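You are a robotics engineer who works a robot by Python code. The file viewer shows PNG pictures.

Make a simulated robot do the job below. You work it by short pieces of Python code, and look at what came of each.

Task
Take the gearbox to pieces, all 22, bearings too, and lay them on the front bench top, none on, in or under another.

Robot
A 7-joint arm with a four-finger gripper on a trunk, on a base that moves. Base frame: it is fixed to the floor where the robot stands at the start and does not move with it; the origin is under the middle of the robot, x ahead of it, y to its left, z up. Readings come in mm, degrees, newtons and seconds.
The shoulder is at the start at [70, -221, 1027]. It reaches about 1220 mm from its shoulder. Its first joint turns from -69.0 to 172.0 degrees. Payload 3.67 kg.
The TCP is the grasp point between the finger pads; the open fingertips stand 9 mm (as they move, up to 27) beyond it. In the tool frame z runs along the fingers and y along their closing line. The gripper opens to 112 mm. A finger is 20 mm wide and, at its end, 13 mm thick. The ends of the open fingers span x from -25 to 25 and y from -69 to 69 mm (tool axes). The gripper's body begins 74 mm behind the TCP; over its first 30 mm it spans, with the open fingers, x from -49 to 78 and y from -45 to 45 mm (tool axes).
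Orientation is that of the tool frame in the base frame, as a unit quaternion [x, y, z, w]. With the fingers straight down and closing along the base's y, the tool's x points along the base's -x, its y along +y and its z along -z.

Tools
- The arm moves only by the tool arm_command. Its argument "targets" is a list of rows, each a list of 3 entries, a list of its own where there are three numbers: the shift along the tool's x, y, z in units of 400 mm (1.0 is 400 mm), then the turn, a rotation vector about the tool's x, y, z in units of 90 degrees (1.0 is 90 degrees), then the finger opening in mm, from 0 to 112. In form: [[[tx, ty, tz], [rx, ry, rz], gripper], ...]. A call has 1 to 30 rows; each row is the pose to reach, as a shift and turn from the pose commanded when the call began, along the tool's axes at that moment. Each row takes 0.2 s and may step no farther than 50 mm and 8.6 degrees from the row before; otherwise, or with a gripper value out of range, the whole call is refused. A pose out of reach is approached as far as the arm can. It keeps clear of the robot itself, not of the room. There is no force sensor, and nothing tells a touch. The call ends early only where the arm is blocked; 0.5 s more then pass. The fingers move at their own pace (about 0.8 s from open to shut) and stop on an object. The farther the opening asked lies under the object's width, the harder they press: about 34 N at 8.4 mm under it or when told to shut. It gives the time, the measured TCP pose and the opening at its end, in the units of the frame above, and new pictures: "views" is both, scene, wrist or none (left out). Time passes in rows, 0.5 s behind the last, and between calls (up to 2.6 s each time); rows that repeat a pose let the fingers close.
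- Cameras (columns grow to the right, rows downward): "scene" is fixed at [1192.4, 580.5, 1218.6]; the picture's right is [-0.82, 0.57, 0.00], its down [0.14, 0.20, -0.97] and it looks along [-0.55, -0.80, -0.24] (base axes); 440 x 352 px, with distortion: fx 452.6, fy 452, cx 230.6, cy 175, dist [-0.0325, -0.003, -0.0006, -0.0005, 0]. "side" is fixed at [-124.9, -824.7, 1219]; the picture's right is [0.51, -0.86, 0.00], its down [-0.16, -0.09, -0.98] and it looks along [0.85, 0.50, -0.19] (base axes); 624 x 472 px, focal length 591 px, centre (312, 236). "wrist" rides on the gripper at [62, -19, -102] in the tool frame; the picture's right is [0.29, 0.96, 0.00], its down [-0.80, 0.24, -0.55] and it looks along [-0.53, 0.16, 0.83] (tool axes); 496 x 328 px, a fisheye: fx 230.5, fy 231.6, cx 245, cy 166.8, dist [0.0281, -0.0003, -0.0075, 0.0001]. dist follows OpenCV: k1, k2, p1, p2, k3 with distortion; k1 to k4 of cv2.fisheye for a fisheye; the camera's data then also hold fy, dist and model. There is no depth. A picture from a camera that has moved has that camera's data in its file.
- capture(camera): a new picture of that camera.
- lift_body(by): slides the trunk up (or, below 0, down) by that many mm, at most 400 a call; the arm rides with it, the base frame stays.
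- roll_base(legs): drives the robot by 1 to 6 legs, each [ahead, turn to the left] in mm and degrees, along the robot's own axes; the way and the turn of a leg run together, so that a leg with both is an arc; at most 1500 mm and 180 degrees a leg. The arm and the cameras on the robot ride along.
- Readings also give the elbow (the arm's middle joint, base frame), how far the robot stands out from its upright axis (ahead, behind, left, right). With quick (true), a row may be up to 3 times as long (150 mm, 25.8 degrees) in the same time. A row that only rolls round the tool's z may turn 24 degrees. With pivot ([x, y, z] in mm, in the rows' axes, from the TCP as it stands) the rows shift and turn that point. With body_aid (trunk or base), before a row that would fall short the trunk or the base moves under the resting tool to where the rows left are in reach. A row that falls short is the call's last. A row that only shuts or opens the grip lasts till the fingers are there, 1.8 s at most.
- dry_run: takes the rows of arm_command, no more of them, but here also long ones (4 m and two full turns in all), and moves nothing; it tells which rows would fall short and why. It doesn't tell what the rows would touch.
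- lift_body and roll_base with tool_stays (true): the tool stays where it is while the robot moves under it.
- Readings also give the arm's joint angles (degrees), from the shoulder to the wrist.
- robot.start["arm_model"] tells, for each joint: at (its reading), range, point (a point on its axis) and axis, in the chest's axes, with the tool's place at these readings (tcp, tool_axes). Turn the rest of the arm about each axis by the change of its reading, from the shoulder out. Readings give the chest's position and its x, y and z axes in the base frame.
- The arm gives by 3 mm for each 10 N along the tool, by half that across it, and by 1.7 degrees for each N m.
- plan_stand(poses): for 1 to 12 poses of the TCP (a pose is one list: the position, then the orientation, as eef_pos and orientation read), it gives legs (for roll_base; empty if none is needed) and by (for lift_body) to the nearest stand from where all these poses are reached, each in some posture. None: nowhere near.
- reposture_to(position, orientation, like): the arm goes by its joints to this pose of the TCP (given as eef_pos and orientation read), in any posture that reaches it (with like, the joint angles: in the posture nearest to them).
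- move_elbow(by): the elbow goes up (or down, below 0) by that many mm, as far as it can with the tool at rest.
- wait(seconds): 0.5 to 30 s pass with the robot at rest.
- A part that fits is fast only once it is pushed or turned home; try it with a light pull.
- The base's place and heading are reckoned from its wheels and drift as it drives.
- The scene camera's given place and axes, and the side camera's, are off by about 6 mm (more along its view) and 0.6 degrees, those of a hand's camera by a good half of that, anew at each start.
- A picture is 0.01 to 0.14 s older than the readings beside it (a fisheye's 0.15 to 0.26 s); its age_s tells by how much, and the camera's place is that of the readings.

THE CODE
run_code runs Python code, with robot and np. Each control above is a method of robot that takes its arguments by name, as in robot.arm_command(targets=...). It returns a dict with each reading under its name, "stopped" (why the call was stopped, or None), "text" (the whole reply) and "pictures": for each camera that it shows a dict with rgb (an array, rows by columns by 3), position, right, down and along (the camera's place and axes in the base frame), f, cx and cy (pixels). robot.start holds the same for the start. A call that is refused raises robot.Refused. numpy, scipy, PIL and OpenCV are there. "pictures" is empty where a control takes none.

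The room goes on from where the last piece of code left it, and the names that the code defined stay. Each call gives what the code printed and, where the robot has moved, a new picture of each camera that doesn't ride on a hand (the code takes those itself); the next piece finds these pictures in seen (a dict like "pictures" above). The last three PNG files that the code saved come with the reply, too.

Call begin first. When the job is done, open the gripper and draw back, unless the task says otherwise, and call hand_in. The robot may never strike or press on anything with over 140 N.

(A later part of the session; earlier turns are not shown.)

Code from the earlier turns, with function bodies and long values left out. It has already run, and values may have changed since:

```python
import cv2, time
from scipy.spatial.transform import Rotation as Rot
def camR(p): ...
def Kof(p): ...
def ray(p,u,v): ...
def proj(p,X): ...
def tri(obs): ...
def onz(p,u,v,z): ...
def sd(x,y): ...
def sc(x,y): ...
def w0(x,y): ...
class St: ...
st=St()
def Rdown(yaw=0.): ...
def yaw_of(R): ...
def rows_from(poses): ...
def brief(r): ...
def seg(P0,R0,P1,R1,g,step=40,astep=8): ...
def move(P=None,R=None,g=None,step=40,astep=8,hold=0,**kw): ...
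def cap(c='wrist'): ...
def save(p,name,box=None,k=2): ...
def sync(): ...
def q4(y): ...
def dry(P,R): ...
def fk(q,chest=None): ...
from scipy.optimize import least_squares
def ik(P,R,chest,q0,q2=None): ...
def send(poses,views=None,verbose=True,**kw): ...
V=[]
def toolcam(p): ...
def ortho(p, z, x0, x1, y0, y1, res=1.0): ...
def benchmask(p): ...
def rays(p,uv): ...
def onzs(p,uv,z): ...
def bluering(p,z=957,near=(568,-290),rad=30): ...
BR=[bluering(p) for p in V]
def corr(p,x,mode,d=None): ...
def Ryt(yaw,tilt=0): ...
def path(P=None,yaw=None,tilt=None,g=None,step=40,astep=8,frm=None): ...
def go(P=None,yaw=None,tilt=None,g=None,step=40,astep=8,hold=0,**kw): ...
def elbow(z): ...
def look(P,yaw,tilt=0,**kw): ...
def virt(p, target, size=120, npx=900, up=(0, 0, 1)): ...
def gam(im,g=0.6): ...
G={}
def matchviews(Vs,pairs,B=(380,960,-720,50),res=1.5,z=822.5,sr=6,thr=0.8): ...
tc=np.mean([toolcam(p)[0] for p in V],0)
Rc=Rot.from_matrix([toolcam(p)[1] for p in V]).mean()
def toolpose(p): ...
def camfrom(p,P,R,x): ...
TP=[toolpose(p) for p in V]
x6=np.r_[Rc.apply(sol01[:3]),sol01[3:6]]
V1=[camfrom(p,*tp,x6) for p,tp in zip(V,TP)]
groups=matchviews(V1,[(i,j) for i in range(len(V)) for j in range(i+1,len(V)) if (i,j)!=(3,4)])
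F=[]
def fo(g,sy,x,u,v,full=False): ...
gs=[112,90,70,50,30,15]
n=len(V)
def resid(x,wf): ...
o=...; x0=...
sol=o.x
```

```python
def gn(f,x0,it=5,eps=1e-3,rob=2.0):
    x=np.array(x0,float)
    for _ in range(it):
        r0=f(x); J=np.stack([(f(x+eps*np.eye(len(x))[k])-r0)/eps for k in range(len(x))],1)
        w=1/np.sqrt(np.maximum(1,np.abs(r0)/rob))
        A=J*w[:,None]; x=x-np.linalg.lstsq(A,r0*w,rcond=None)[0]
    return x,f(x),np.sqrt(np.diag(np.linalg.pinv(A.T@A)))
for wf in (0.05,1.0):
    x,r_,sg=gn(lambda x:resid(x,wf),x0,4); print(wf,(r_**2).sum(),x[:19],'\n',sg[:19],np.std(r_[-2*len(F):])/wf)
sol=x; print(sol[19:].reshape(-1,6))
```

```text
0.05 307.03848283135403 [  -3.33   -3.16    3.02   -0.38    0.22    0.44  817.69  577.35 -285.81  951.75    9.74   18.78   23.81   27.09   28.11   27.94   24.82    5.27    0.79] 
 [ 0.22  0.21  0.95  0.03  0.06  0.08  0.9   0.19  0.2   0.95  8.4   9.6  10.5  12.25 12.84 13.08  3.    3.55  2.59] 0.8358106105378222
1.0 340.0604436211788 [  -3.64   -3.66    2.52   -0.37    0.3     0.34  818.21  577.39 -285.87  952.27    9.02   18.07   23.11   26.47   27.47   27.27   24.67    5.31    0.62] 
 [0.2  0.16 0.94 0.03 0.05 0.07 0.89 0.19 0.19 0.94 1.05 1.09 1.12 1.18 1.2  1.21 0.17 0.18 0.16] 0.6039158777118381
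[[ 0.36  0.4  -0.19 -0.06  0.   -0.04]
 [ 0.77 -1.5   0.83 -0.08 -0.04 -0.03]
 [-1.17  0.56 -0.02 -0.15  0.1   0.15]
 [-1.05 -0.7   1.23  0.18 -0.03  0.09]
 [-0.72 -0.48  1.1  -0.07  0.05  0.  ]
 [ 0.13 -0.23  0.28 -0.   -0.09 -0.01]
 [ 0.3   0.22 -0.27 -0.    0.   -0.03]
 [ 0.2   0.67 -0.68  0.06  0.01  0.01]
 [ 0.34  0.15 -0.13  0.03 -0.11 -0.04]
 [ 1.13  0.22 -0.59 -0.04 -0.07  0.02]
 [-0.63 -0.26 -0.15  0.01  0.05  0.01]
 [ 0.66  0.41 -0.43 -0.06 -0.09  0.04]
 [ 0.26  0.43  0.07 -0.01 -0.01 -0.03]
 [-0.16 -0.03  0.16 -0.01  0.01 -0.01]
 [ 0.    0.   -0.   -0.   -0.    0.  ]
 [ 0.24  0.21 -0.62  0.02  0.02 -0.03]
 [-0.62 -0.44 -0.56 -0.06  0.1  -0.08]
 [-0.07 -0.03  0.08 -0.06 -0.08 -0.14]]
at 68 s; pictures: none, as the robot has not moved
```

```python
HE=sol[:6].copy(); ZB=sol[6]
d=sol[19:].reshape(-1,6)
VC=[camfrom(V[i],TP[i][0]+d[i,:3],Rot.from_rotvec(np.radians(d[i,3:]))*TP[i][1],HE) for i in range(n)]
def tip(g): return 27.3-62+np.sqrt(62**2-(g/2-12)**2)
def plane(p,o,u,v,w,h,res=0.2,grid=10,gm_=1.0,label=None,lab0=(0,0)):
    # o centre, u right, v up; w,h mm
    a=(np.arange(int(w/res))+.5)*res-w/2; b=h/2-(np.arange(int(h/res))+.5)*res
    X=np.array(o,float)+a[None,:,None]*np.array(u,float)+b[:,None,None]*np.array(v,float)
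    uv=proj(p,X).astype(np.float32); im=cv2.remap(p['rgb'],uv[...,0],uv[...,1],cv2.INTER_LANCZOS4)
    im=np.ascontiguousarray(gam(im,gm_))
    if grid:
        for A in np.arange(np.ceil((lab0[0]-w/2)/grid)*grid,lab0[0]+w/2,grid):
            c=int((A-lab0[0]+w/2)/res); cv2.putText(im,f'{A:.0f}',(c-12,im.shape[0]-4),0,.36,(255,255,0),1)
            for Bq in np.arange(np.ceil((lab0[1]-h/2)/grid)*grid,lab0[1]+h/2,grid):
                r_=int((h/2-(Bq-lab0[1]))/res); cv2.line(im,(c-2,r_),(c+2,r_),(0,255,255),1); cv2.line(im,(c,r_-2),(c,r_+2),(0,255,255),1)
        for Bq in np.arange(np.ceil((lab0[1]-h/2)/grid)*grid,lab0[1]+h/2,grid):
            cv2.putText(im,f'{Bq:.0f}',(2,int((h/2-(Bq-lab0[1]))/res)+4),0,.36,(255,255,0),1)
    if label: cv2.putText(im,label,(40,16),0,.55,(255,0,255),2)
    return im
def top(p,c,z,w=60,h=None,res=0.15,grid=10,**k):
    # right = +y?  map view: right=+x, up=+y
    return plane(p,[c[0],c[1],z],[1,0,0],[0,1,0],w,h or w,res,grid,lab0=(c[0],c[1]),**k)
save(np.hstack([top(VC[i],(570,-317),944,80,190,0.2,label=str(i)) for i in (0,3,6,9)]),'a.png',k=1)
ax=np.array([0.14,0.99,0]);ax/=np.linalg.norm(ax)
o=np.array([577.4,-285.9,0])-ax*30
save(plane(VC[14],o+[0,0,905],ax,[0,0,1],200,170,0.15,lab0=(-30,905),gm_=.6),'b.png',k=1)
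print(VC[14]['position'])
```

```text
[ 787.58 -292.32  960.35]
at 68 s; pictures: a.png, b.png
```

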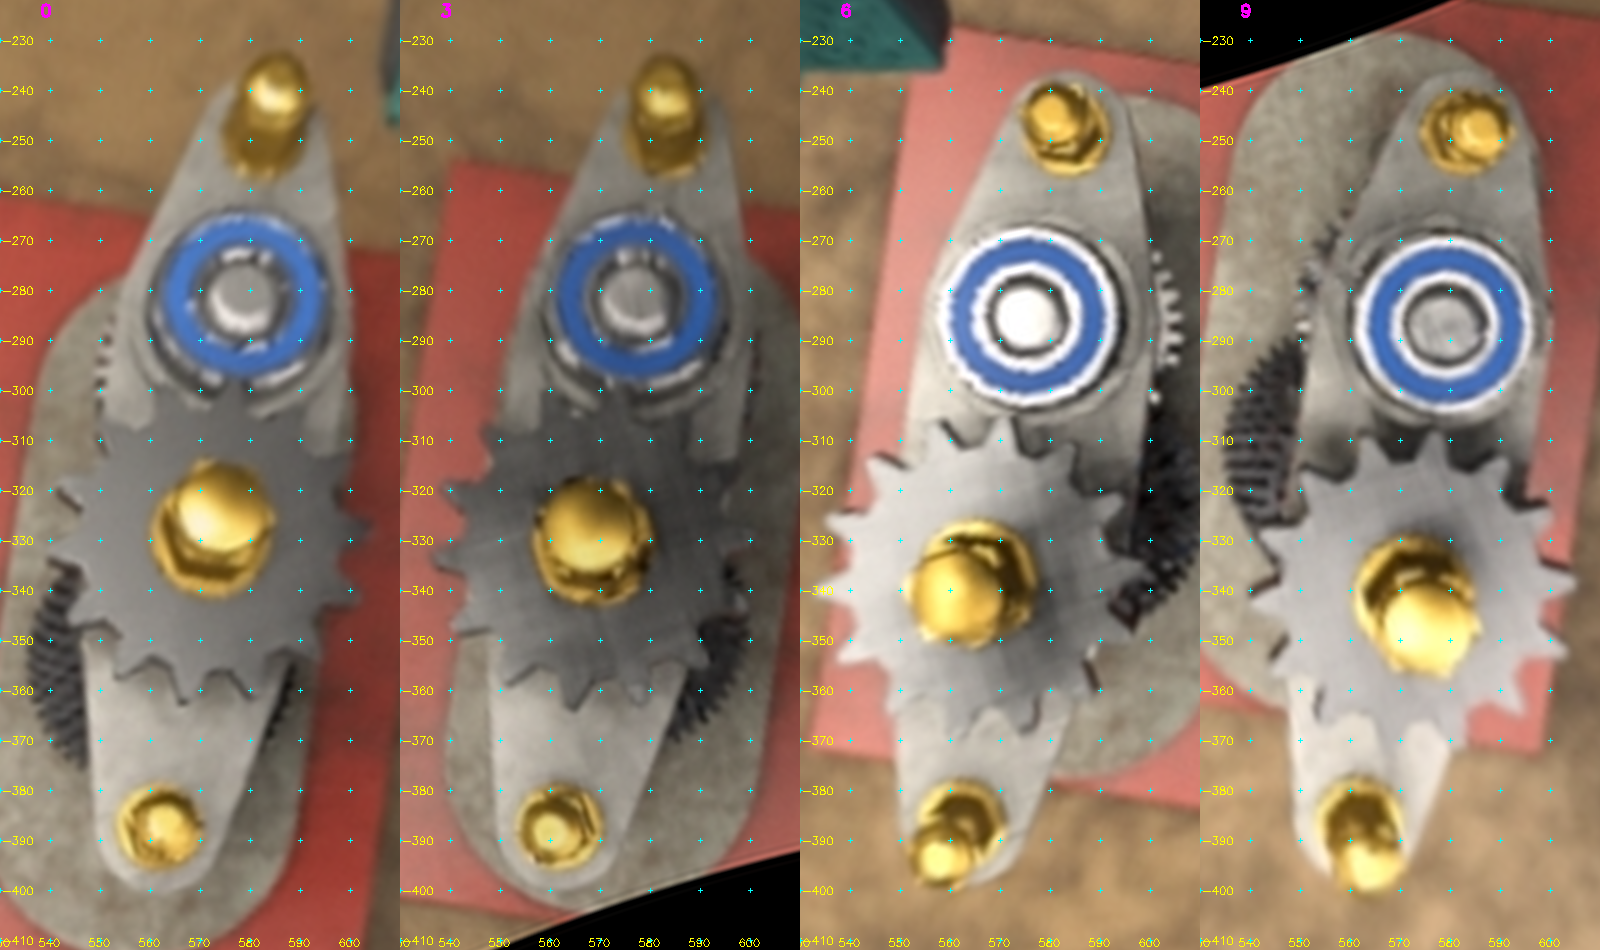

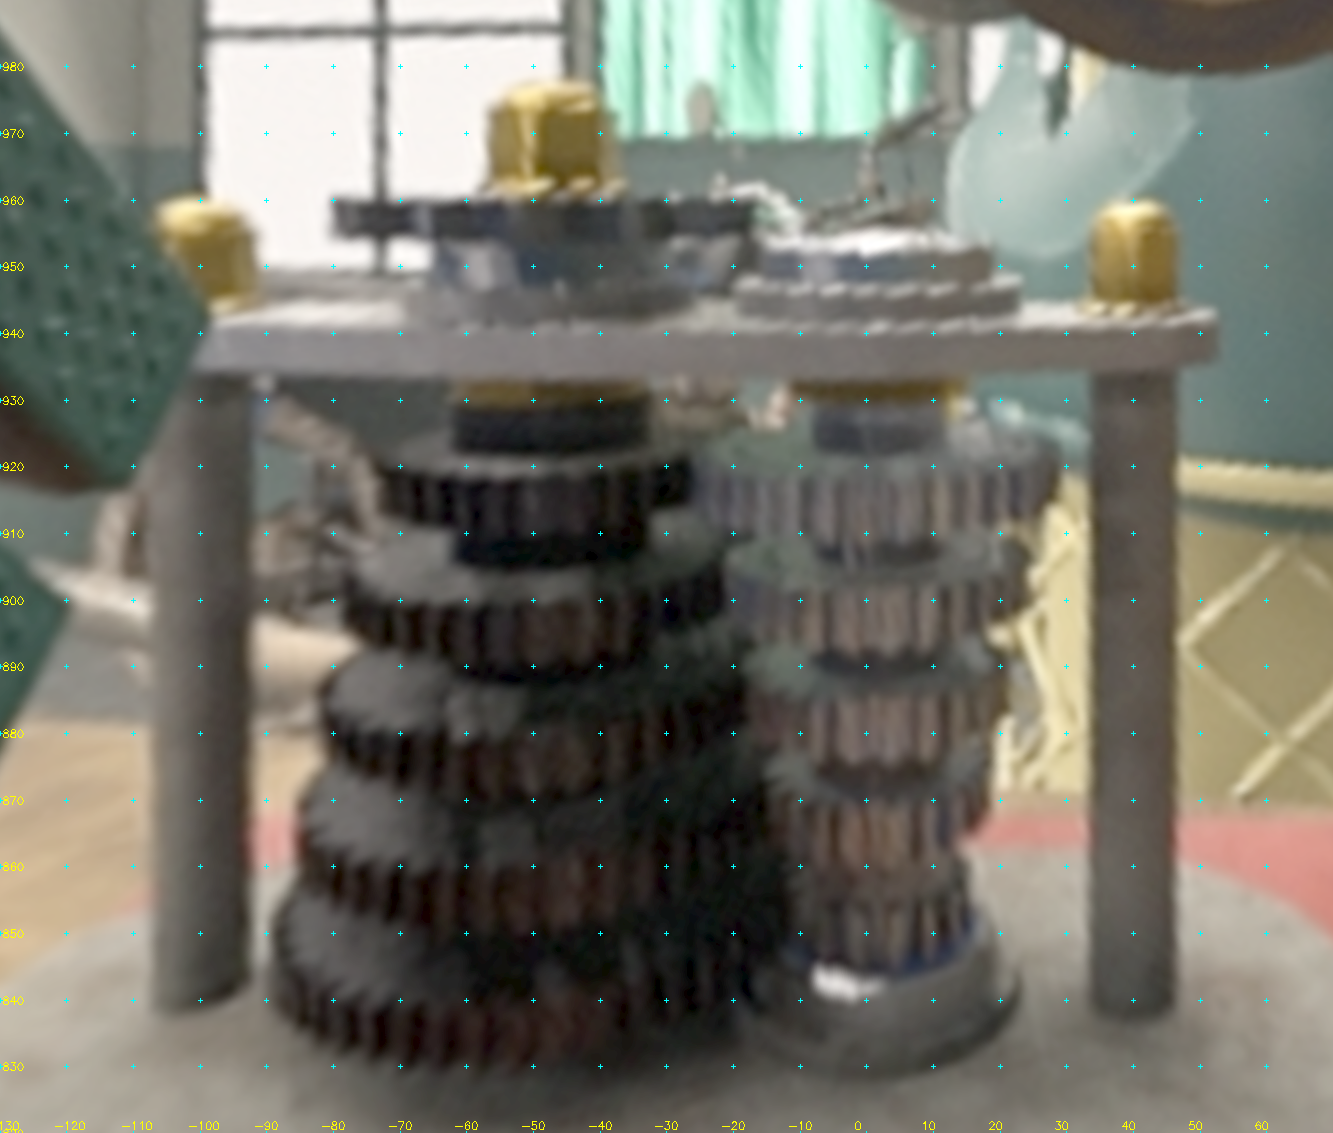

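```python
st.pos=st.pos+np.array([1.3,-0.2,1.5])
go(g=112)
look([780,-560,1000],0); look([760,-560,1000],-80); look([780,-330,1000],0); look([800,-100,1000],0); look([780,-80,1000],70)
n=len(V); TP=[toolpose(p) for p in V]
V1=VC+[camfrom(V[i],*TP[i],HE) for i in range(len(VC),n)]
BB=(340,1120,-780,240)
groups=matchviews(V1,[(i,j) for i in range(n) for j in range(i+1,n) if (i,j)!=(3,4) and i not in(13,14) and j not in (13,14)],B=BB,z=ZB)
t0=time.time()
x0=np.r_[sol,np.zeros(6*(n-len(VC)))]
groups={k:v[::2] for k,v in groups.items()}
x,r_,sg=gn(lambda x:resid(x,1.0),x0,2); print(time.time()-t0,(r_**2).sum(),len(r_),x[:19])
sol=x;HE=sol[:6].copy(); ZB=sol[6]; d=sol[19:].reshape(-1,6)
VC=[camfrom(V[i],TP[i][0]+d[i,:3],Rot.from_rotvec(np.radians(d[i,3:]))*TP[i][1],HE) for i in range(n)]
res=1.5; acc=0;accg=0;ws=0
for p in VC:
    im,uv=ortho(p,ZB,*BB,res); m=cv2.remap(benchmask(p),uv[...,0],uv[...,1],cv2.INTER_NEAREST,borderValue=0)
    xs=np.arange(BB[1],BB[0],-res)[:,None]; ys=np.arange(BB[3],BB[2],-res)[None,:]; H=p['position'][2]-ZB
    D=np.sqrt((xs-p['position'][0])**2+(ys-p['position'][1])**2+H*H)
    w=cv2.erode(m,np.ones((13,13)))*(H/D**2*300)**4
    g=np.log(cv2.cvtColor(im,cv2.COLOR_RGB2GRAY).astype(np.float32)+5); g=cv2.GaussianBlur(g,(0,0),1.0)-cv2.GaussianBlur(g,(0,0),5)
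    acc=acc+im*w[...,None];accg=accg+g*w;ws=ws+w
MAP=(acc/np.maximum(ws,1e-12)[...,None]).astype(np.uint8);MAPG=(accg/np.maximum(ws,1e-12)).astype(np.float32);MAPM=(ws>0.003).astype(np.uint8)
im=cv2.resize(MAP,None,fx=1.5,fy=1.5)
for X in range(400,1101,100):
    for Y in range(-700,201,100):
        c=(BB[3]-Y,BB[1]-X); cv2.circle(im,c,2,(0,255,255),-1); cv2.putText(im,f'{X},{Y}',(c[0]+3,c[1]-3),0,.35,(255,255,255),1)
save(im,'a.png',k=1)
```

```text
t=69.8 pos=[761.0, -330.8, 961.9] err=[-0.3 -0.6  0.4] rerr=[-0.1 -0.1  0.1] yaw=0.1 gap=111.9 q=[141.8, 24.1, 10.5, 99.8, -35.1, -48.4, 18.2] stop=None
t=72.0 pos=[782.3, -561.0, 1001.6] err=[ 2.3 -1.   1.6] rerr=[-0.1 -0.1  0.1] yaw=0.1 gap=111.9 q=[142.6, 37.7, 4.9, 83.7, -38.0, -60.5, -0.1] stop=None
t=74.7 pos=[760.5, -559.1, 999.8] err=[ 0.5  0.9 -0.2] rerr=[-0.1  0.1 -0. ] yaw=-80.0 gap=111.9 q=[144.3, 25.1, -11.4, 87.4, -16.4, -52.6, 65.7] stop=None
t=77.6 pos=[778.8, -328.3, 998.3] err=[-1.2  1.7 -1.7] rerr=[-0.1 -0.1  0. ] yaw=-0.0 gap=111.9 q=[142.5, 24.5, 12.7, 96.1, -34.7, -53.4, 17.8] stop=None
t=79.8 pos=[797.9, -99.6, 997.6] err=[-2.1  0.4 -2.4] rerr=[-0.1 -0.1  0. ] yaw=-0.0 gap=111.9 q=[137.7, 8.7, 23.4, 92.7, -27.9, -52.6, 30.3] stop=None
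t=82.3 pos=[778.3, -80.4, 999.4] err=[-1.7 -0.4 -0.6] rerr=[-0.1 -0.2 -0. ] yaw=70.0 gap=111.9 q=[132.7, 17.8, 37.3, 95.3, -45.6, -58.8, -25.1] stop=None
13.677743911743164 362.3096496696852 3918 [  -3.77   -3.59    1.76   -0.37    0.3     0.29  819.38  577.46 -286.05  953.34    8.13   17.14   22.15   25.48   26.45   26.23   24.61    5.31    0.58]
at 82 s; pictures: scene, side, a.png
```

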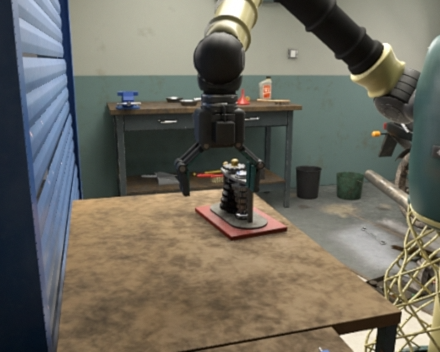

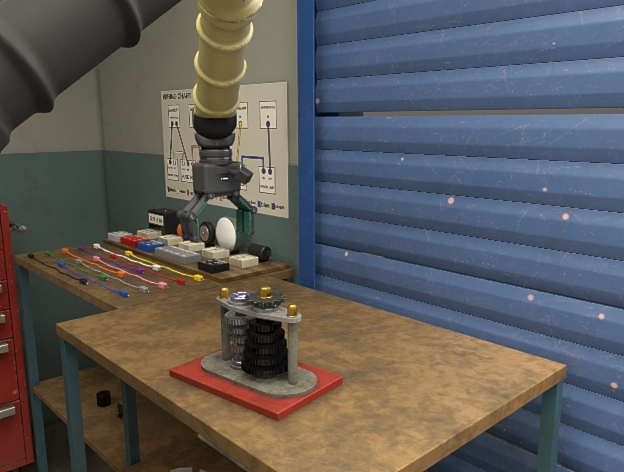

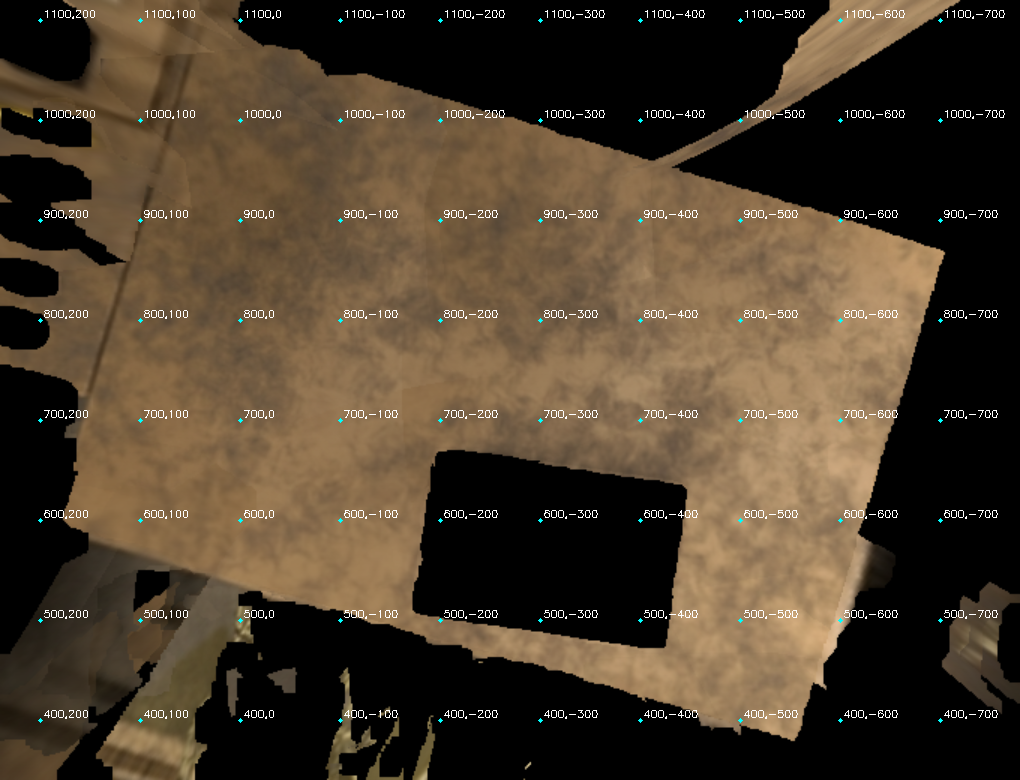

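```python
def tip(g): return 26.5-62+np.sqrt(62**2-(g/2-12)**2)
def register(p,verbose=False):
    P,R=toolpose(p); q=camfrom(p,P,R,HE); res=1.5;h=14;sr=4
    im,uv=ortho(q,ZB,*BB,res); m=cv2.remap(benchmask(p),uv[...,0],uv[...,1],cv2.INTER_NEAREST,borderValue=0)
    xs=np.arange(BB[1],BB[0],-res)[:,None]; ys=np.arange(BB[3],BB[2],-res)[None,:]
    m=m*(np.hypot(xs-q['position'][0],ys-q['position'][1])<1.7*(q['position'][2]-ZB))*MAPM
    m=cv2.erode(m.astype(np.uint8),np.ones((2*h+5,2*h+5)))
    g=np.log(cv2.cvtColor(im,cv2.COLOR_RGB2GRAY).astype(np.float32)+5); g=cv2.GaussianBlur(g,(0,0),1.0)-cv2.GaussianBlur(g,(0,0),5)
    U=[];X=[]
    for a in range(24,g.shape[0]-24,12):
        for b in range(24,g.shape[1]-24,12):
            if not m[a,b]: continue
            c=cv2.matchTemplate(MAPG[a-h-sr:a+h+sr+1,b-h-sr:b+h+sr+1],g[a-h:a+h+1,b-h:b+h+1],cv2.TM_CCOEFF_NORMED)
            k=np.unravel_index(c.argmax(),c.shape)
            if c.max()<0.75 or min(k)==0 or max(k)==2*sr: continue
            da=0.5*(c[k[0]-1,k[1]]-c[k[0]+1,k[1]])/(c[k[0]-1,k[1]]-2*c[k]+c[k[0]+1,k[1]]); db=0.5*(c[k[0],k[1]-1]-c[k[0],k[1]+1])/(c[k[0],k[1]-1]-2*c[k]+c[k[0],k[1]+1])
            U.append(uv[a,b]);X.append([BB[1]-res*(a+k[0]-sr+da),BB[3]-res*(b+k[1]-sr+db),ZB])
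    q['nm']=len(U); q['sg']=np.full(3,.55)
    if len(U)<4: return q
    U=np.array(U,float);X=np.array(X)
    mk=lambda d: camfrom(p,P+d[:3],Rot.from_rotvec(np.radians(d[3:]))*R,HE)
    f=lambda d: np.r_[(proj(mk(d),X)-U).ravel()/0.4,d/[.6,.6,.6,.1,.1,.1]]
    d,r_,sg=gn(f,np.zeros(6),3); q=mk(d); q['nm']=len(U); q['sg']=sg[:3]
    if verbose: print('reg',len(U),d,sg[:3],np.std(r_[:-6])*.4)
    return q
def shot(verbose=False): 
    st.p=register(cap(),verbose); return st.p
def fine(P,yaw=None,tilt=None,g=None,tol=0.6,it=3,step=40,hold=2,verbose=True):
    P=np.array(P,float)
    go(P,yaw,tilt,g,step=step,hold=hold,verbose=False)
    for k in range(it+1):
        q=shot(); e=q['P']-P
        if verbose: print('  fine',e,'n',q['nm'],'rot',(q['R']*st.R.inv()).as_rotvec(degrees=True),'gap',st.last['finger_gap'])
        if np.abs(e).max()<tol or k==it: break
        st.pos=st.pos+0.85*e; go(P,hold=1,verbose=False)
    return q
NO=np.array([570.0,-334.5]); NI=np.array([577.45,-286.05]); NA=np.array([561.7,-387.5]); NB=np.array([583.0,-248.5])
go([700,-250,1040],20)
q=fine([NO[0]+20,NO[1],1012],0,g=70)
print(st.last['elbow'],st.last['joint angles'])
save(q,'a.png')
q2=fine([NO[0]+55,NO[1],1012],0,g=70)
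save(np.hstack([top(q,NO,974,50,res=.08,grid=5),top(q2,NO,974,50,res=.08,grid=5)]),'b.png',k=1)
```

```text
t=84.1 pos=[698.3, -251.1, 1040.1] err=[-1.7 -1.1  0.1] rerr=[-0.1 -0.2  0.1] yaw=20.1 gap=111.9 q=[150.1, 25.8, 18.5, 109.0, -39.8, -53.8, 10.5] stop=None
  fine [-2.28  0.02 -1.43] n 115 rot [ 0.14 -0.01  0.23] gap 70.0
  fine [-0.47 -0.28 -0.71] n 120 rot [0.13 0.02 0.23] gap 70.0
  fine [-0.16 -0.55  0.74] n 124 rot [ 0.12 -0.    0.24] gap 70.0
  fine [0.47 0.08 0.99] n 125 rot [0.11 0.04 0.22] gap 70.0
[252.5, -468.0, 1548.8] [161.4, 28.7, 3.7, 123.0, -41.2, -45.9, 25.2]
  fine [-1.17  1.71 -0.4 ] n 162 rot [0.13 0.05 0.22] gap 70.0
  fine [ 0.67  1.19 -0.13] n 165 rot [0.13 0.02 0.24] gap 70.0
  fine [ 0.55 -0.61  0.  ] n 162 rot [0.13 0.02 0.23] gap 70.0
  fine [ 0.1  -1.33  0.77] n 162 rot [ 0.12 -0.    0.22] gap 70.0
at 90 s; pictures: scene, side, a.png, b.png
```

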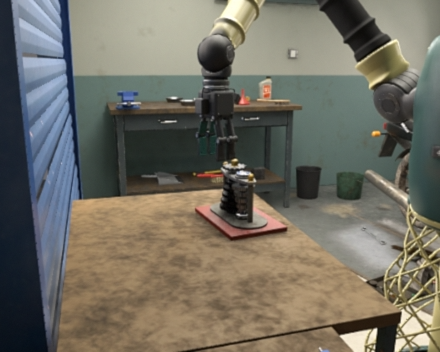

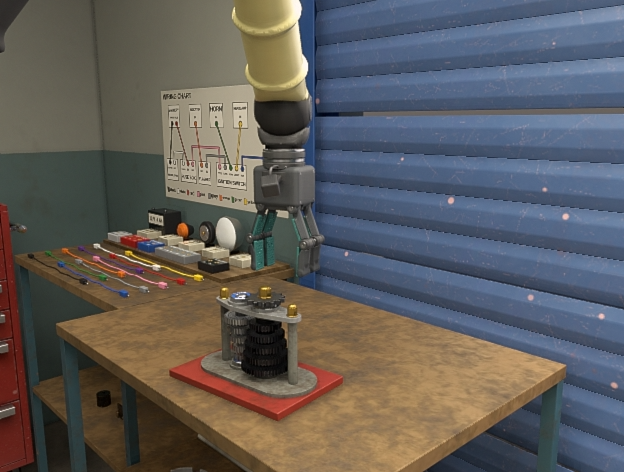

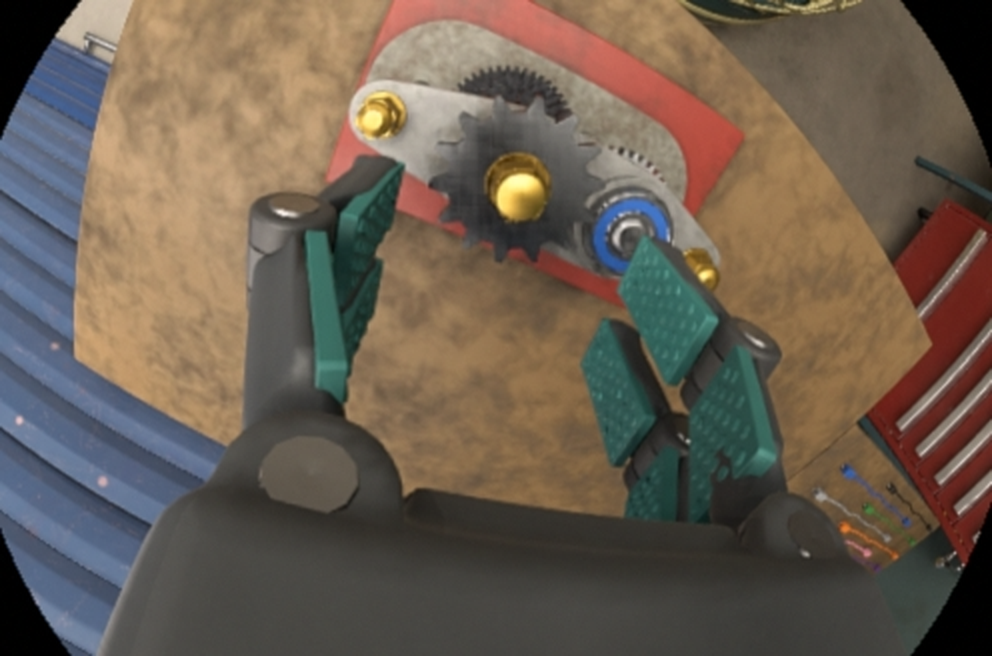

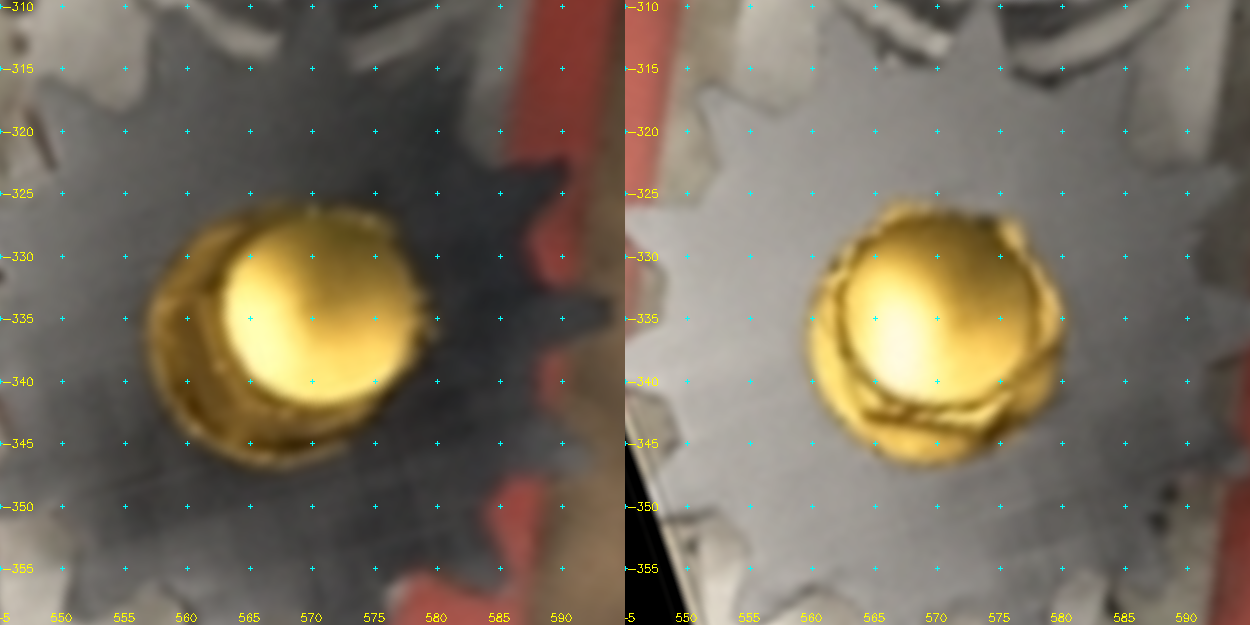

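```python
def fine(P,yaw=None,tilt=None,g=None,tol=0.8,it=2,step=40,hold=2,verbose=True,astep=8):
    P=np.array(P,float)
    go(P,yaw,tilt,g,step=step,hold=hold,verbose=False,astep=astep)
    for k in range(it+1):
        q=shot(); e=q['P']-P
        if verbose: print('  fine',e,'n',q['nm'],'rot',(q['R']*st.R.inv()).as_rotvec(degrees=True),'gap',st.last['finger_gap'])
        if np.abs(e).max()<tol or k==it: break
        st.pos=st.pos+0.65*e; go(P,hold=2,verbose=False)
    return q
NO=np.array([570.2,-334.4])
fine([*NO,1014],-68.5,g=32)
q=fine([*NO,991],step=8)
print(st.last['elbow'],st.last['joint angles'])
save(q,'a.png',(130,50,380,230),4)
def sidez(name='b.png',box=(180,200,350,400),k=5):
    p=cap('side'); save(p,name,box,k); return p
sidez()
```

```text
fine [ 1.8  -0.63  1.42] n 145 rot [-0.12 -0.11 -0.09] gap 32.2
  fine [ 1.71 -0.3   0.86] n 145 rot [-0.11 -0.09  0.02] gap 32.2
  fine [-0.36 -0.48 -0.44] n 138 rot [-0.09 -0.09  0.04] gap 32.2
  fine [ 0.73 -0.45 -0.47] n 109 rot [-0.14 -0.13  0.  ] gap 32.2
[271.7, -345.5, 1592.4] [160.6, 12.9, -7.1, 126.2, -17.8, -33.8, 72.4]
at 96 s; pictures: scene, side, a.png, b.png
```

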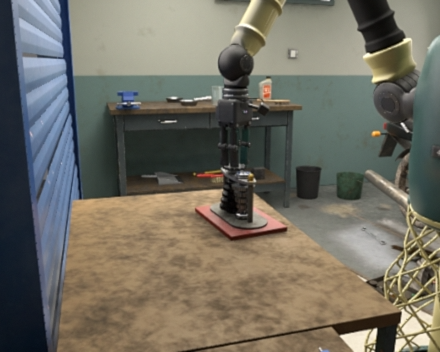

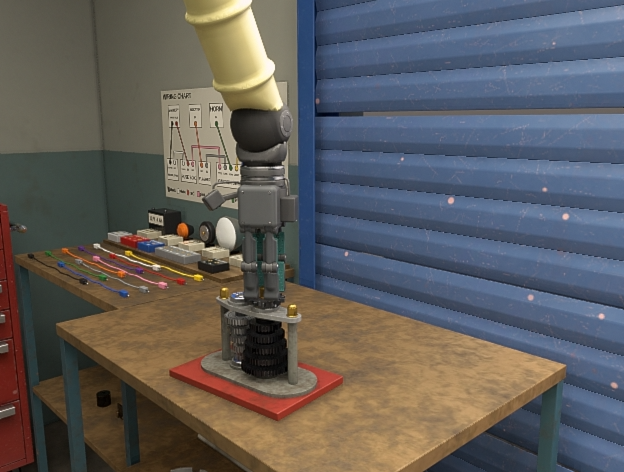

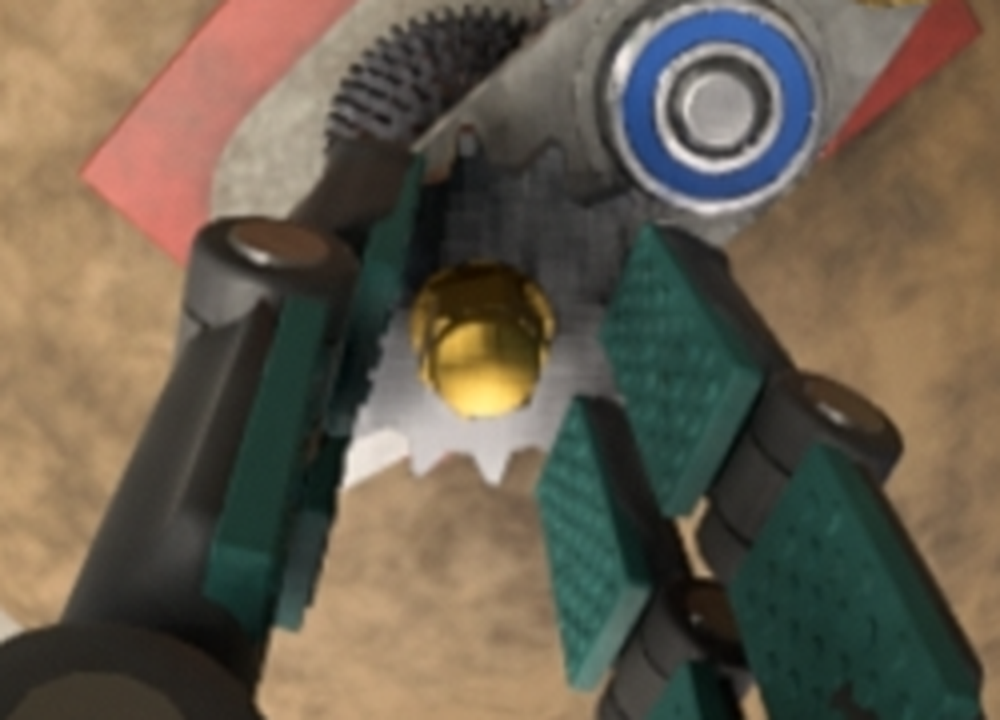

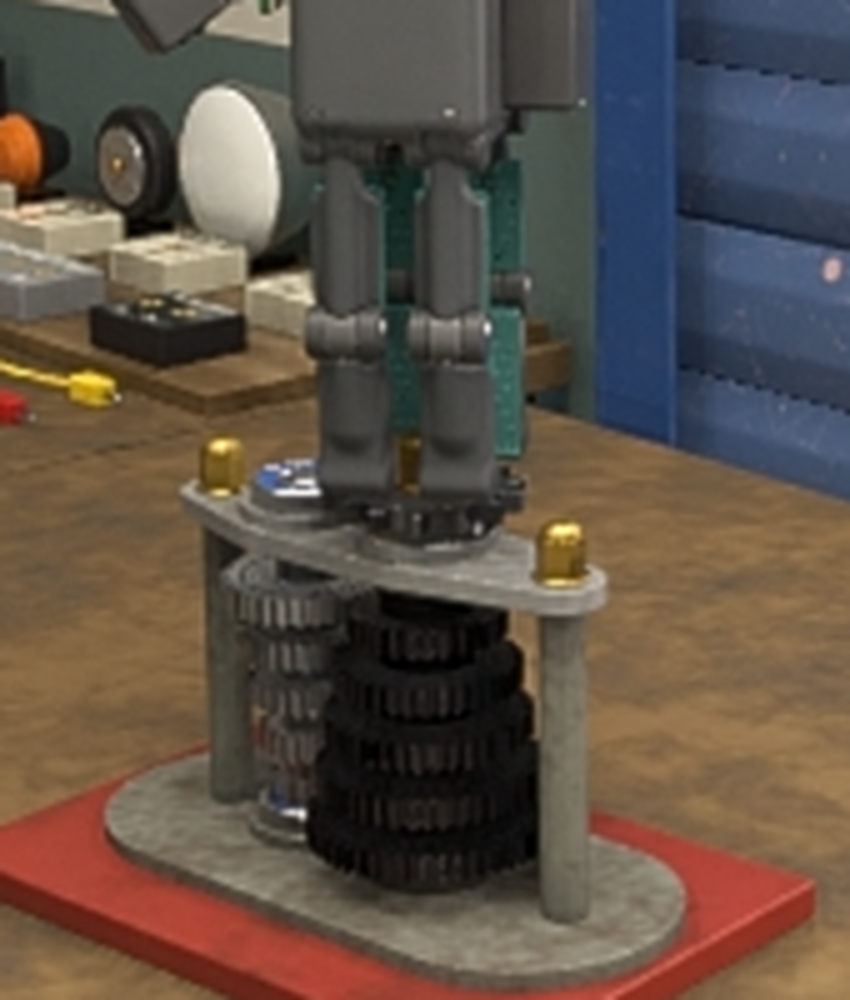

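```python
def grip(g,hold=2): return go(g=g,hold=hold)
grip(4); a=shot(True); print(a['P'])
go(yaw=-8.5,astep=8,hold=2); b=shot(True); print(b['P'])
def wz(p,box=(150,70,350,230),k=4):
    return cv2.resize(p['rgb'][box[1]:box[3],box[0]:box[2]],None,fx=k,fy=k,interpolation=cv2.INTER_LANCZOS4)
save(np.hstack([wz(a),wz(b)]),'a.png',k=1)
save(np.hstack([top(z,NO,960,90,res=.18) for z in (q2,a,b)]),'b.png',k=1)
```

```text
t=96.6 pos=[569.4, -334.5, 990.7] err=[-0.8 -0.1 -0.3] rerr=[0.2 0.  0.1] yaw=-68.4 gap=15.0 q=[160.5, 13.0, -7.0, 126.2, -17.8, -33.8, 72.3] stop=None
reg 102 [ 0.38 -0.69  0.08 -0.15 -0.06 -0.02] [0.24 0.31 0.38] 0.10007583867476329
[ 570.22 -335.06  990.92]
t=98.7 pos=[569.4, -334.5, 990.9] err=[-0.8 -0.1 -0.1] rerr=[-0.4 -0.1  0.1] yaw=-8.4 gap=15.5 q=[161.4, 25.9, 0.5, 126.2, -40.2, -40.7, 32.7] stop=None
reg 60 [ 0.99  0.58 -0.07  0.09 -0.07 -0.28] [0.25 0.31 0.17] 0.07599175968518682
[ 570.09 -334.46  991.32]
at 99 s; pictures: scene, side, a.png, b.png
```

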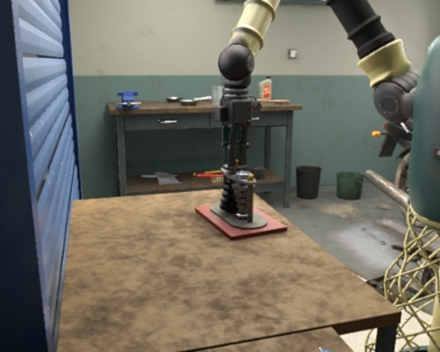

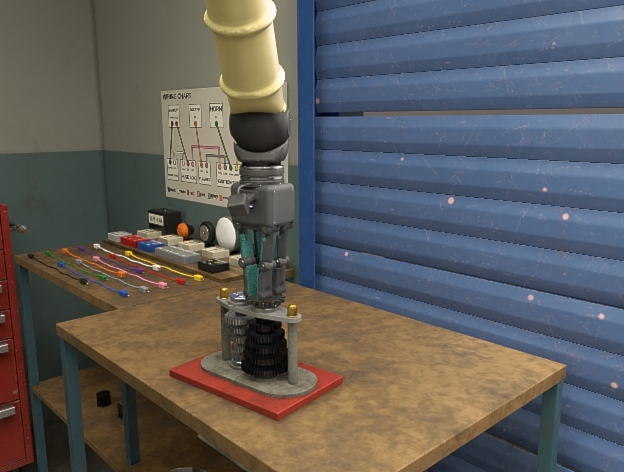

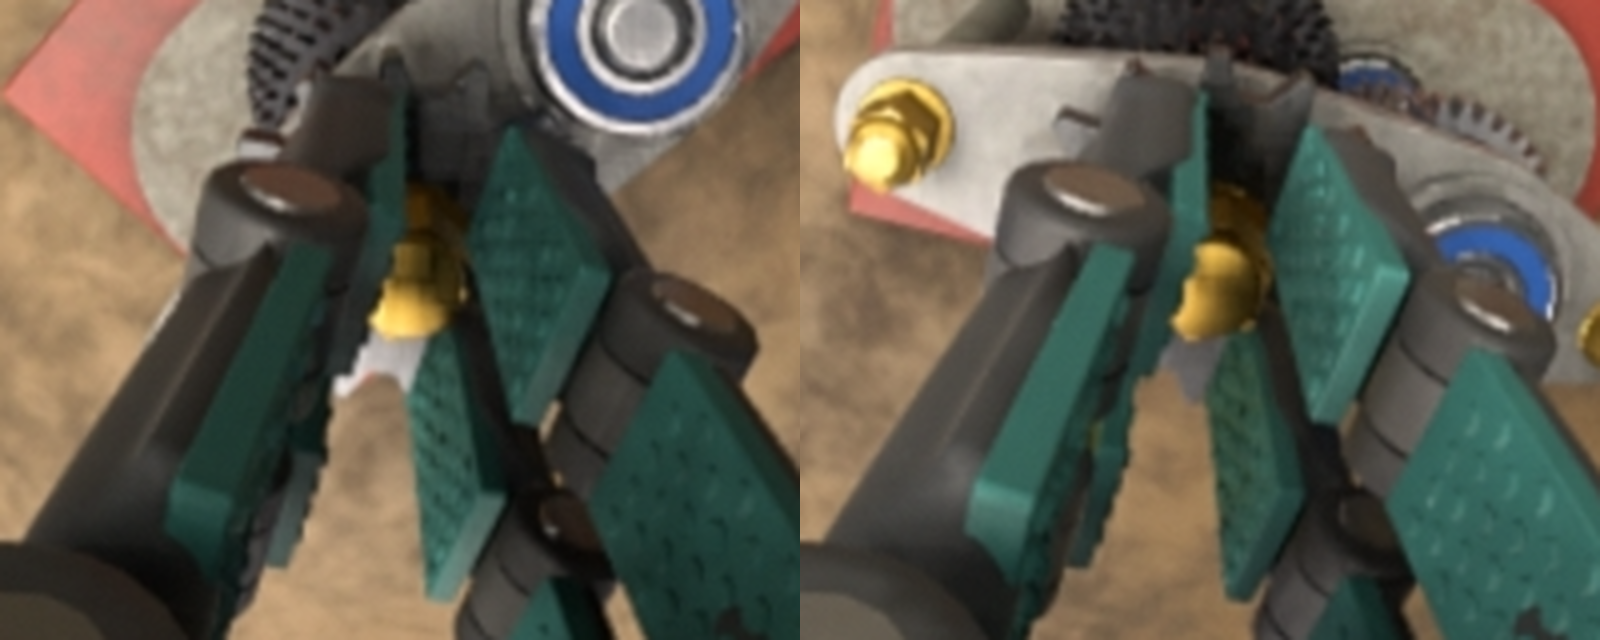

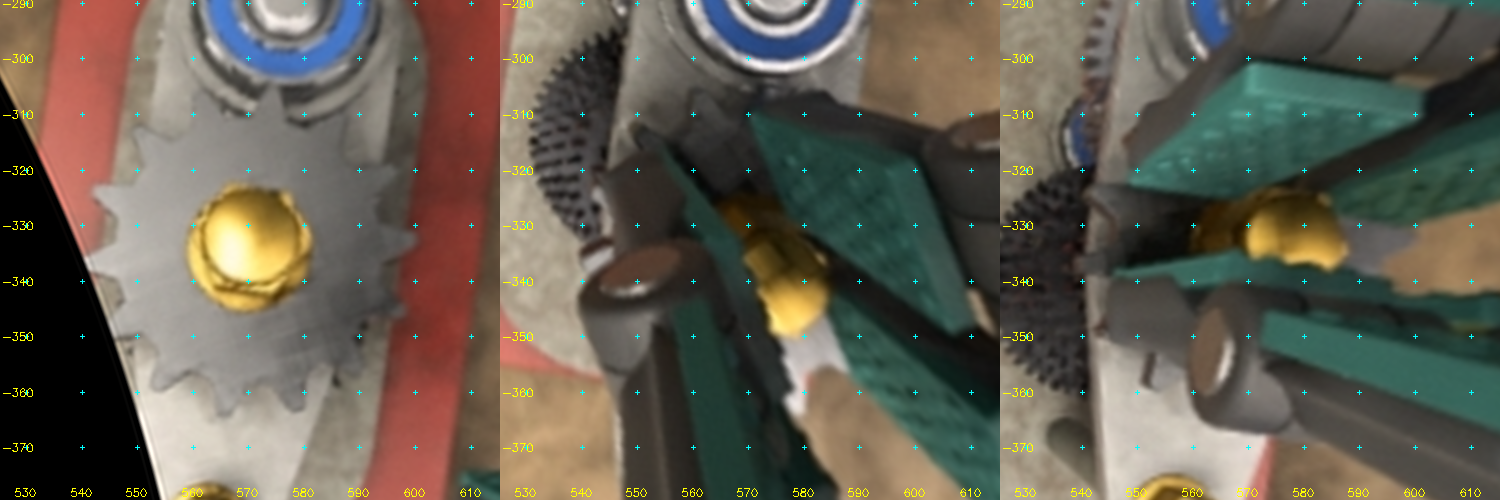

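```python
L=[]
for y in np.arange(11.5,172,20):
    r=go(yaw=y,astep=7,verbose=False); L.append(shot()); print(y,r['finger_gap'],L[-1]['P'],round(yaw_of(L[-1]['R']),1),r['joint angles'])
save(np.vstack([np.hstack([wz(p,(215,90,300,175),5) for p in L[:4]]),np.hstack([wz(p,(215,90,300,175),5) for p in L[5:9]])]),'a.png',k=1)
```

```text
11.5 15.5 [ 569.61 -334.39  991.06] 11.4 [161.2, 30.7, 3.6, 126.3, -46.7, -44.2, 18.7]
31.5 15.2 [ 569.68 -334.21  990.27] 31.7 [160.6, 35.3, 6.7, 126.2, -52.0, -48.1, 2.9]
51.5 15.7 [ 569.13 -334.17  991.14] 51.8 [159.9, 39.6, 9.7, 126.2, -56.1, -51.9, -13.7]
71.5 15.7 [ 569.41 -337.04  991.03] 71.5 [158.9, 43.4, 12.6, 126.2, -59.4, -55.3, -31.0]
91.5 15.2 [ 569.95 -334.02  991.2 ] 91.6 [157.7, 46.6, 15.5, 126.2, -62.1, -58.5, -48.6]
111.5 15.2 [ 569.16 -334.59  991.75] 111.6 [156.5, 49.6, 18.3, 126.3, -64.5, -61.3, -66.7]
131.5 14.8 [ 569.83 -334.12  991.37] 131.6 [154.9, 52.1, 21.0, 126.2, -66.2, -63.9, -85.6]
151.5 15.8 [ 569.65 -334.43  991.82] 151.7 [153.4, 54.3, 23.5, 126.1, -67.6, -66.2, -104.7]
171.5 15.5 [ 569.2  -334.21  991.73] 171.7 [152.0, 56.0, 26.1, 126.1, -68.8, -68.5, -123.8]
at 107 s; pictures: scene, side, a.png
```

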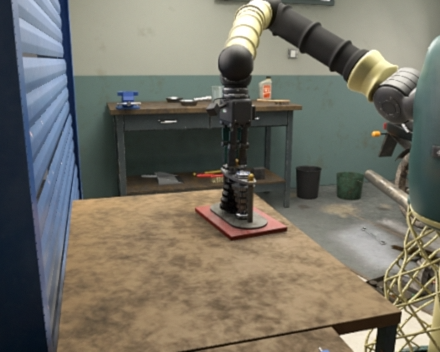

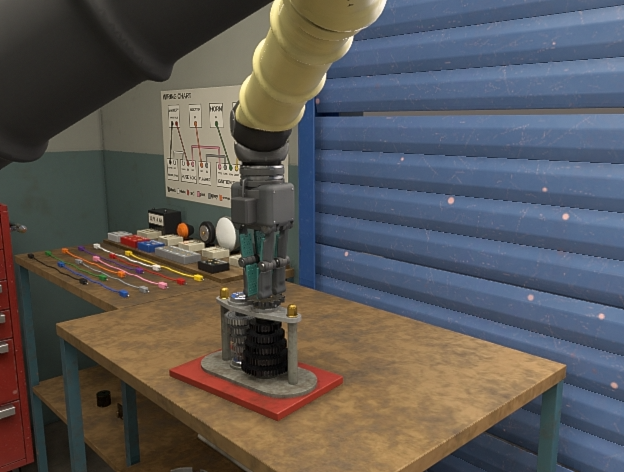

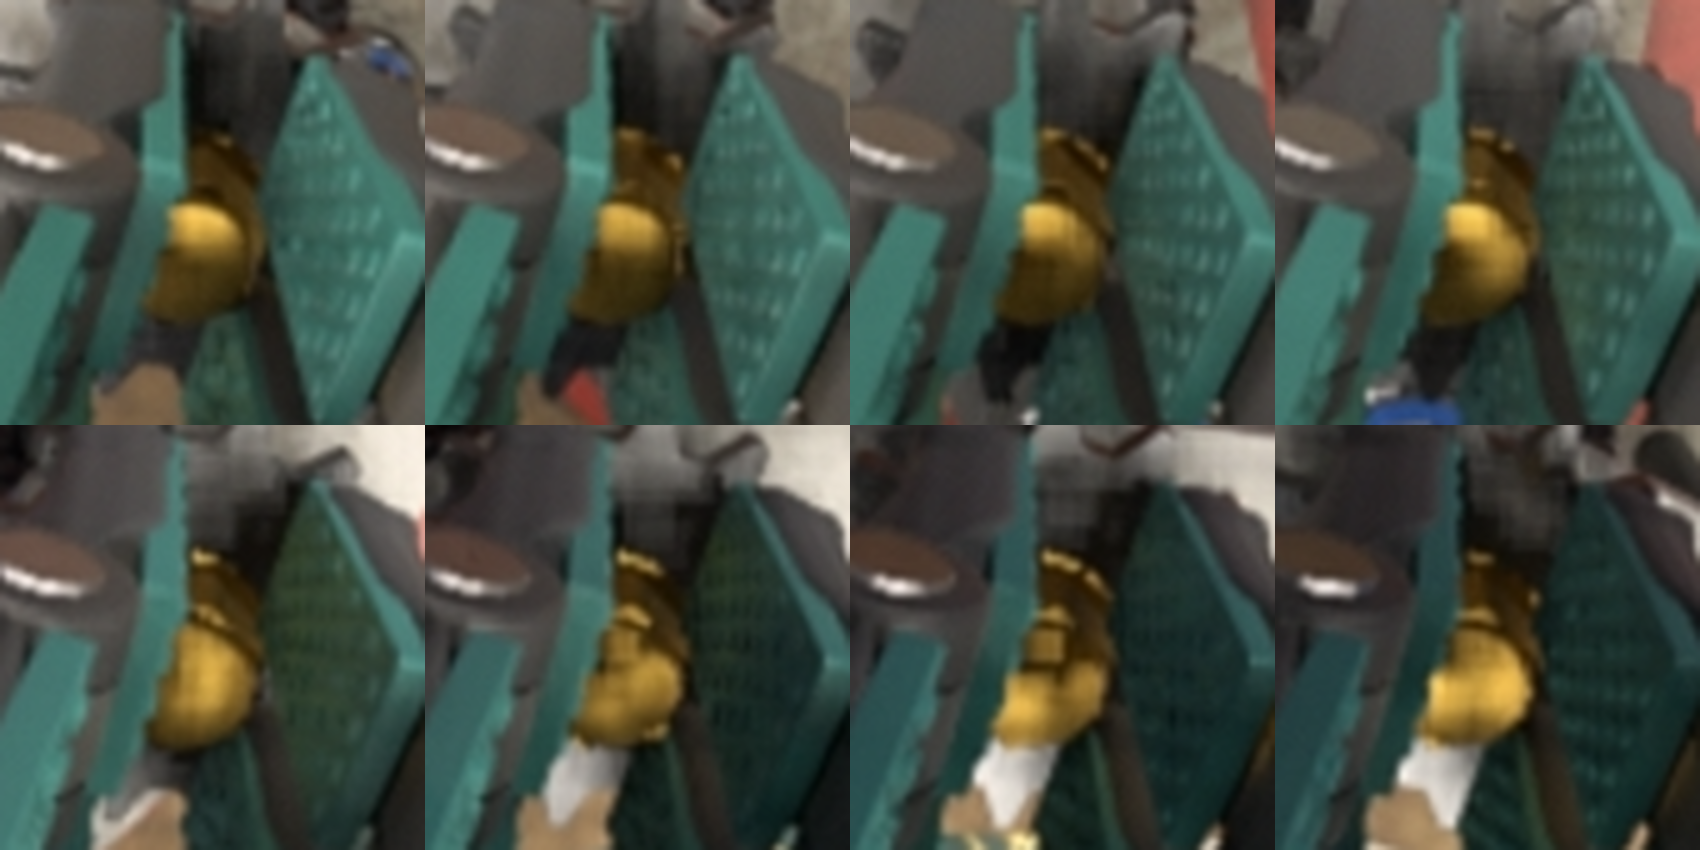

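```python
def pulltest(d=4.5):
    z0=shot()['P'][2]; P=st.pos.copy()
    r=go(P+[0,0,d],hold=2,verbose=False); q=shot()
    print('pull: z0 %.1f rise %.1f gap %.1f'%(z0,q['P'][2]-z0,r['finger_gap']))
    return q['P'][2]-z0,P,z0
rise,P,z0=pulltest()
if rise<2.5:
    go(P+[0,0,0.8],hold=1,verbose=False); go(g=32,hold=1,verbose=False)
    q=shot(); print(q['P'])
    go(yaw=-68.5,astep=22,hold=1)
    q=fine([*NO,991.8]); save(wz(q),'a.png',k=1)
```

```text
pull: z0 991.7 rise 0.1 gap 15.5
[ 570.54 -335.25  991.4 ]
t=111.9 pos=[569.6, -335.3, 992.5] err=[-0.6 -0.9  0.7] rerr=[ 0.1 -0.1 -0.3] yaw=-68.8 gap=31.6 q=[160.8, 13.7, -6.6, 126.0, -19.1, -34.4, 73.8] stop=None
  fine [ 0.9  -0.12  0.12] n 112 rot [-0.06 -0.01 -0.07] gap 31.6
  fine [ 0.86 -0.19  0.09] n 112 rot [-0.07 -0.01 -0.05] gap 31.6
  fine [ 0.06 -0.08 -0.26] n 110 rot [-0.04 -0.01 -0.04] gap 31.6
at 114 s; pictures: scene, side, a.png
```

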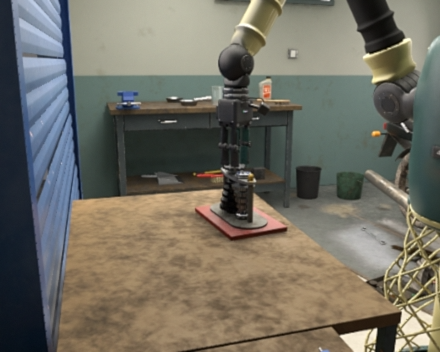

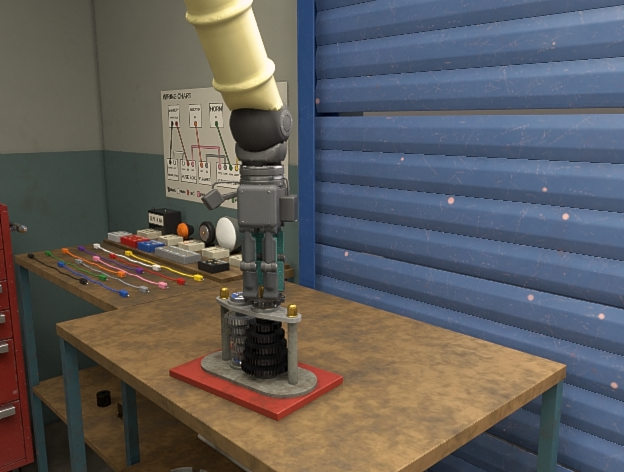

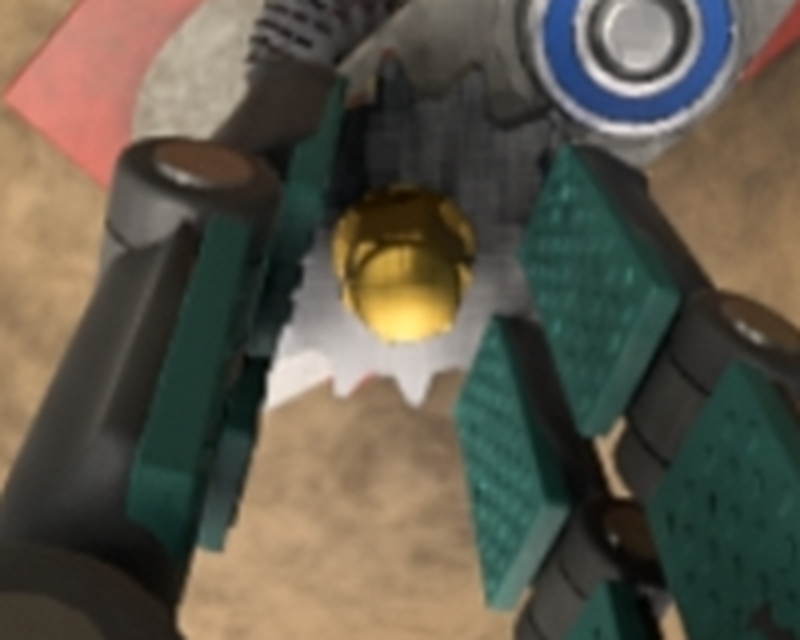

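```python
def stroke(C,z,y0,y1,gopen,gshut,pitch=1.3,astep=14):
    q=fine([*C,z],y0,g=gopen,astep=22,verbose=False); e=q['P']-[*C,z]
    r=go(g=gshut,hold=1,verbose=False); g0=r['finger_gap']; z0=shot()['P'][2]
    dz=pitch*(y1-y0)/360
    r=go([*C,z+dz],y1,astep=astep,hold=1,verbose=False)
    print('start err',e,'gap',g0,r['finger_gap'],'z0 %.1f'%z0,'q',r['joint angles'])
    rise,P,z1=pulltest()
    if rise>2.5: return True,z+dz
    go(P,hold=1,verbose=False); go(g=gopen,hold=1,verbose=False)
    return False,z+dz
z=991.8
for k in range(4):
    free,z=stroke(NO,z,-68.5,171.5,30,4)
    if free: break
print(free,z,k); save(wz(st.p),'a.png',k=1)
```

```text
start err [ 0.61  0.21 -0.04] gap 15.4 15.0 z0 992.0 q [152.0, 56.6, 26.3, 126.3, -69.2, -68.4, -123.6]
pull: z0 992.7 rise -0.1 gap 15.0
start err [ 0.03  0.69 -0.22] gap 17.1 17.1 z0 992.2 q [152.0, 56.5, 26.5, 126.1, -68.9, -68.8, -123.8]
pull: z0 993.6 rise -0.2 gap 17.1
start err [ 0.16 -0.5  -0.36] gap 15.3 14.8 z0 993.7 q [151.5, 57.2, 27.3, 126.3, -69.5, -69.4, -123.3]
pull: z0 993.8 rise 0.4 gap 14.8
start err [-0.08 -0.53 -0.43] gap 15.4 15.4 z0 994.3 q [151.4, 57.4, 27.7, 126.1, -69.4, -69.8, -123.4]
pull: z0 995.0 rise -0.0 gap 15.4
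False 995.2666666666667 3
at 152 s; pictures: scene, side, a.png
```

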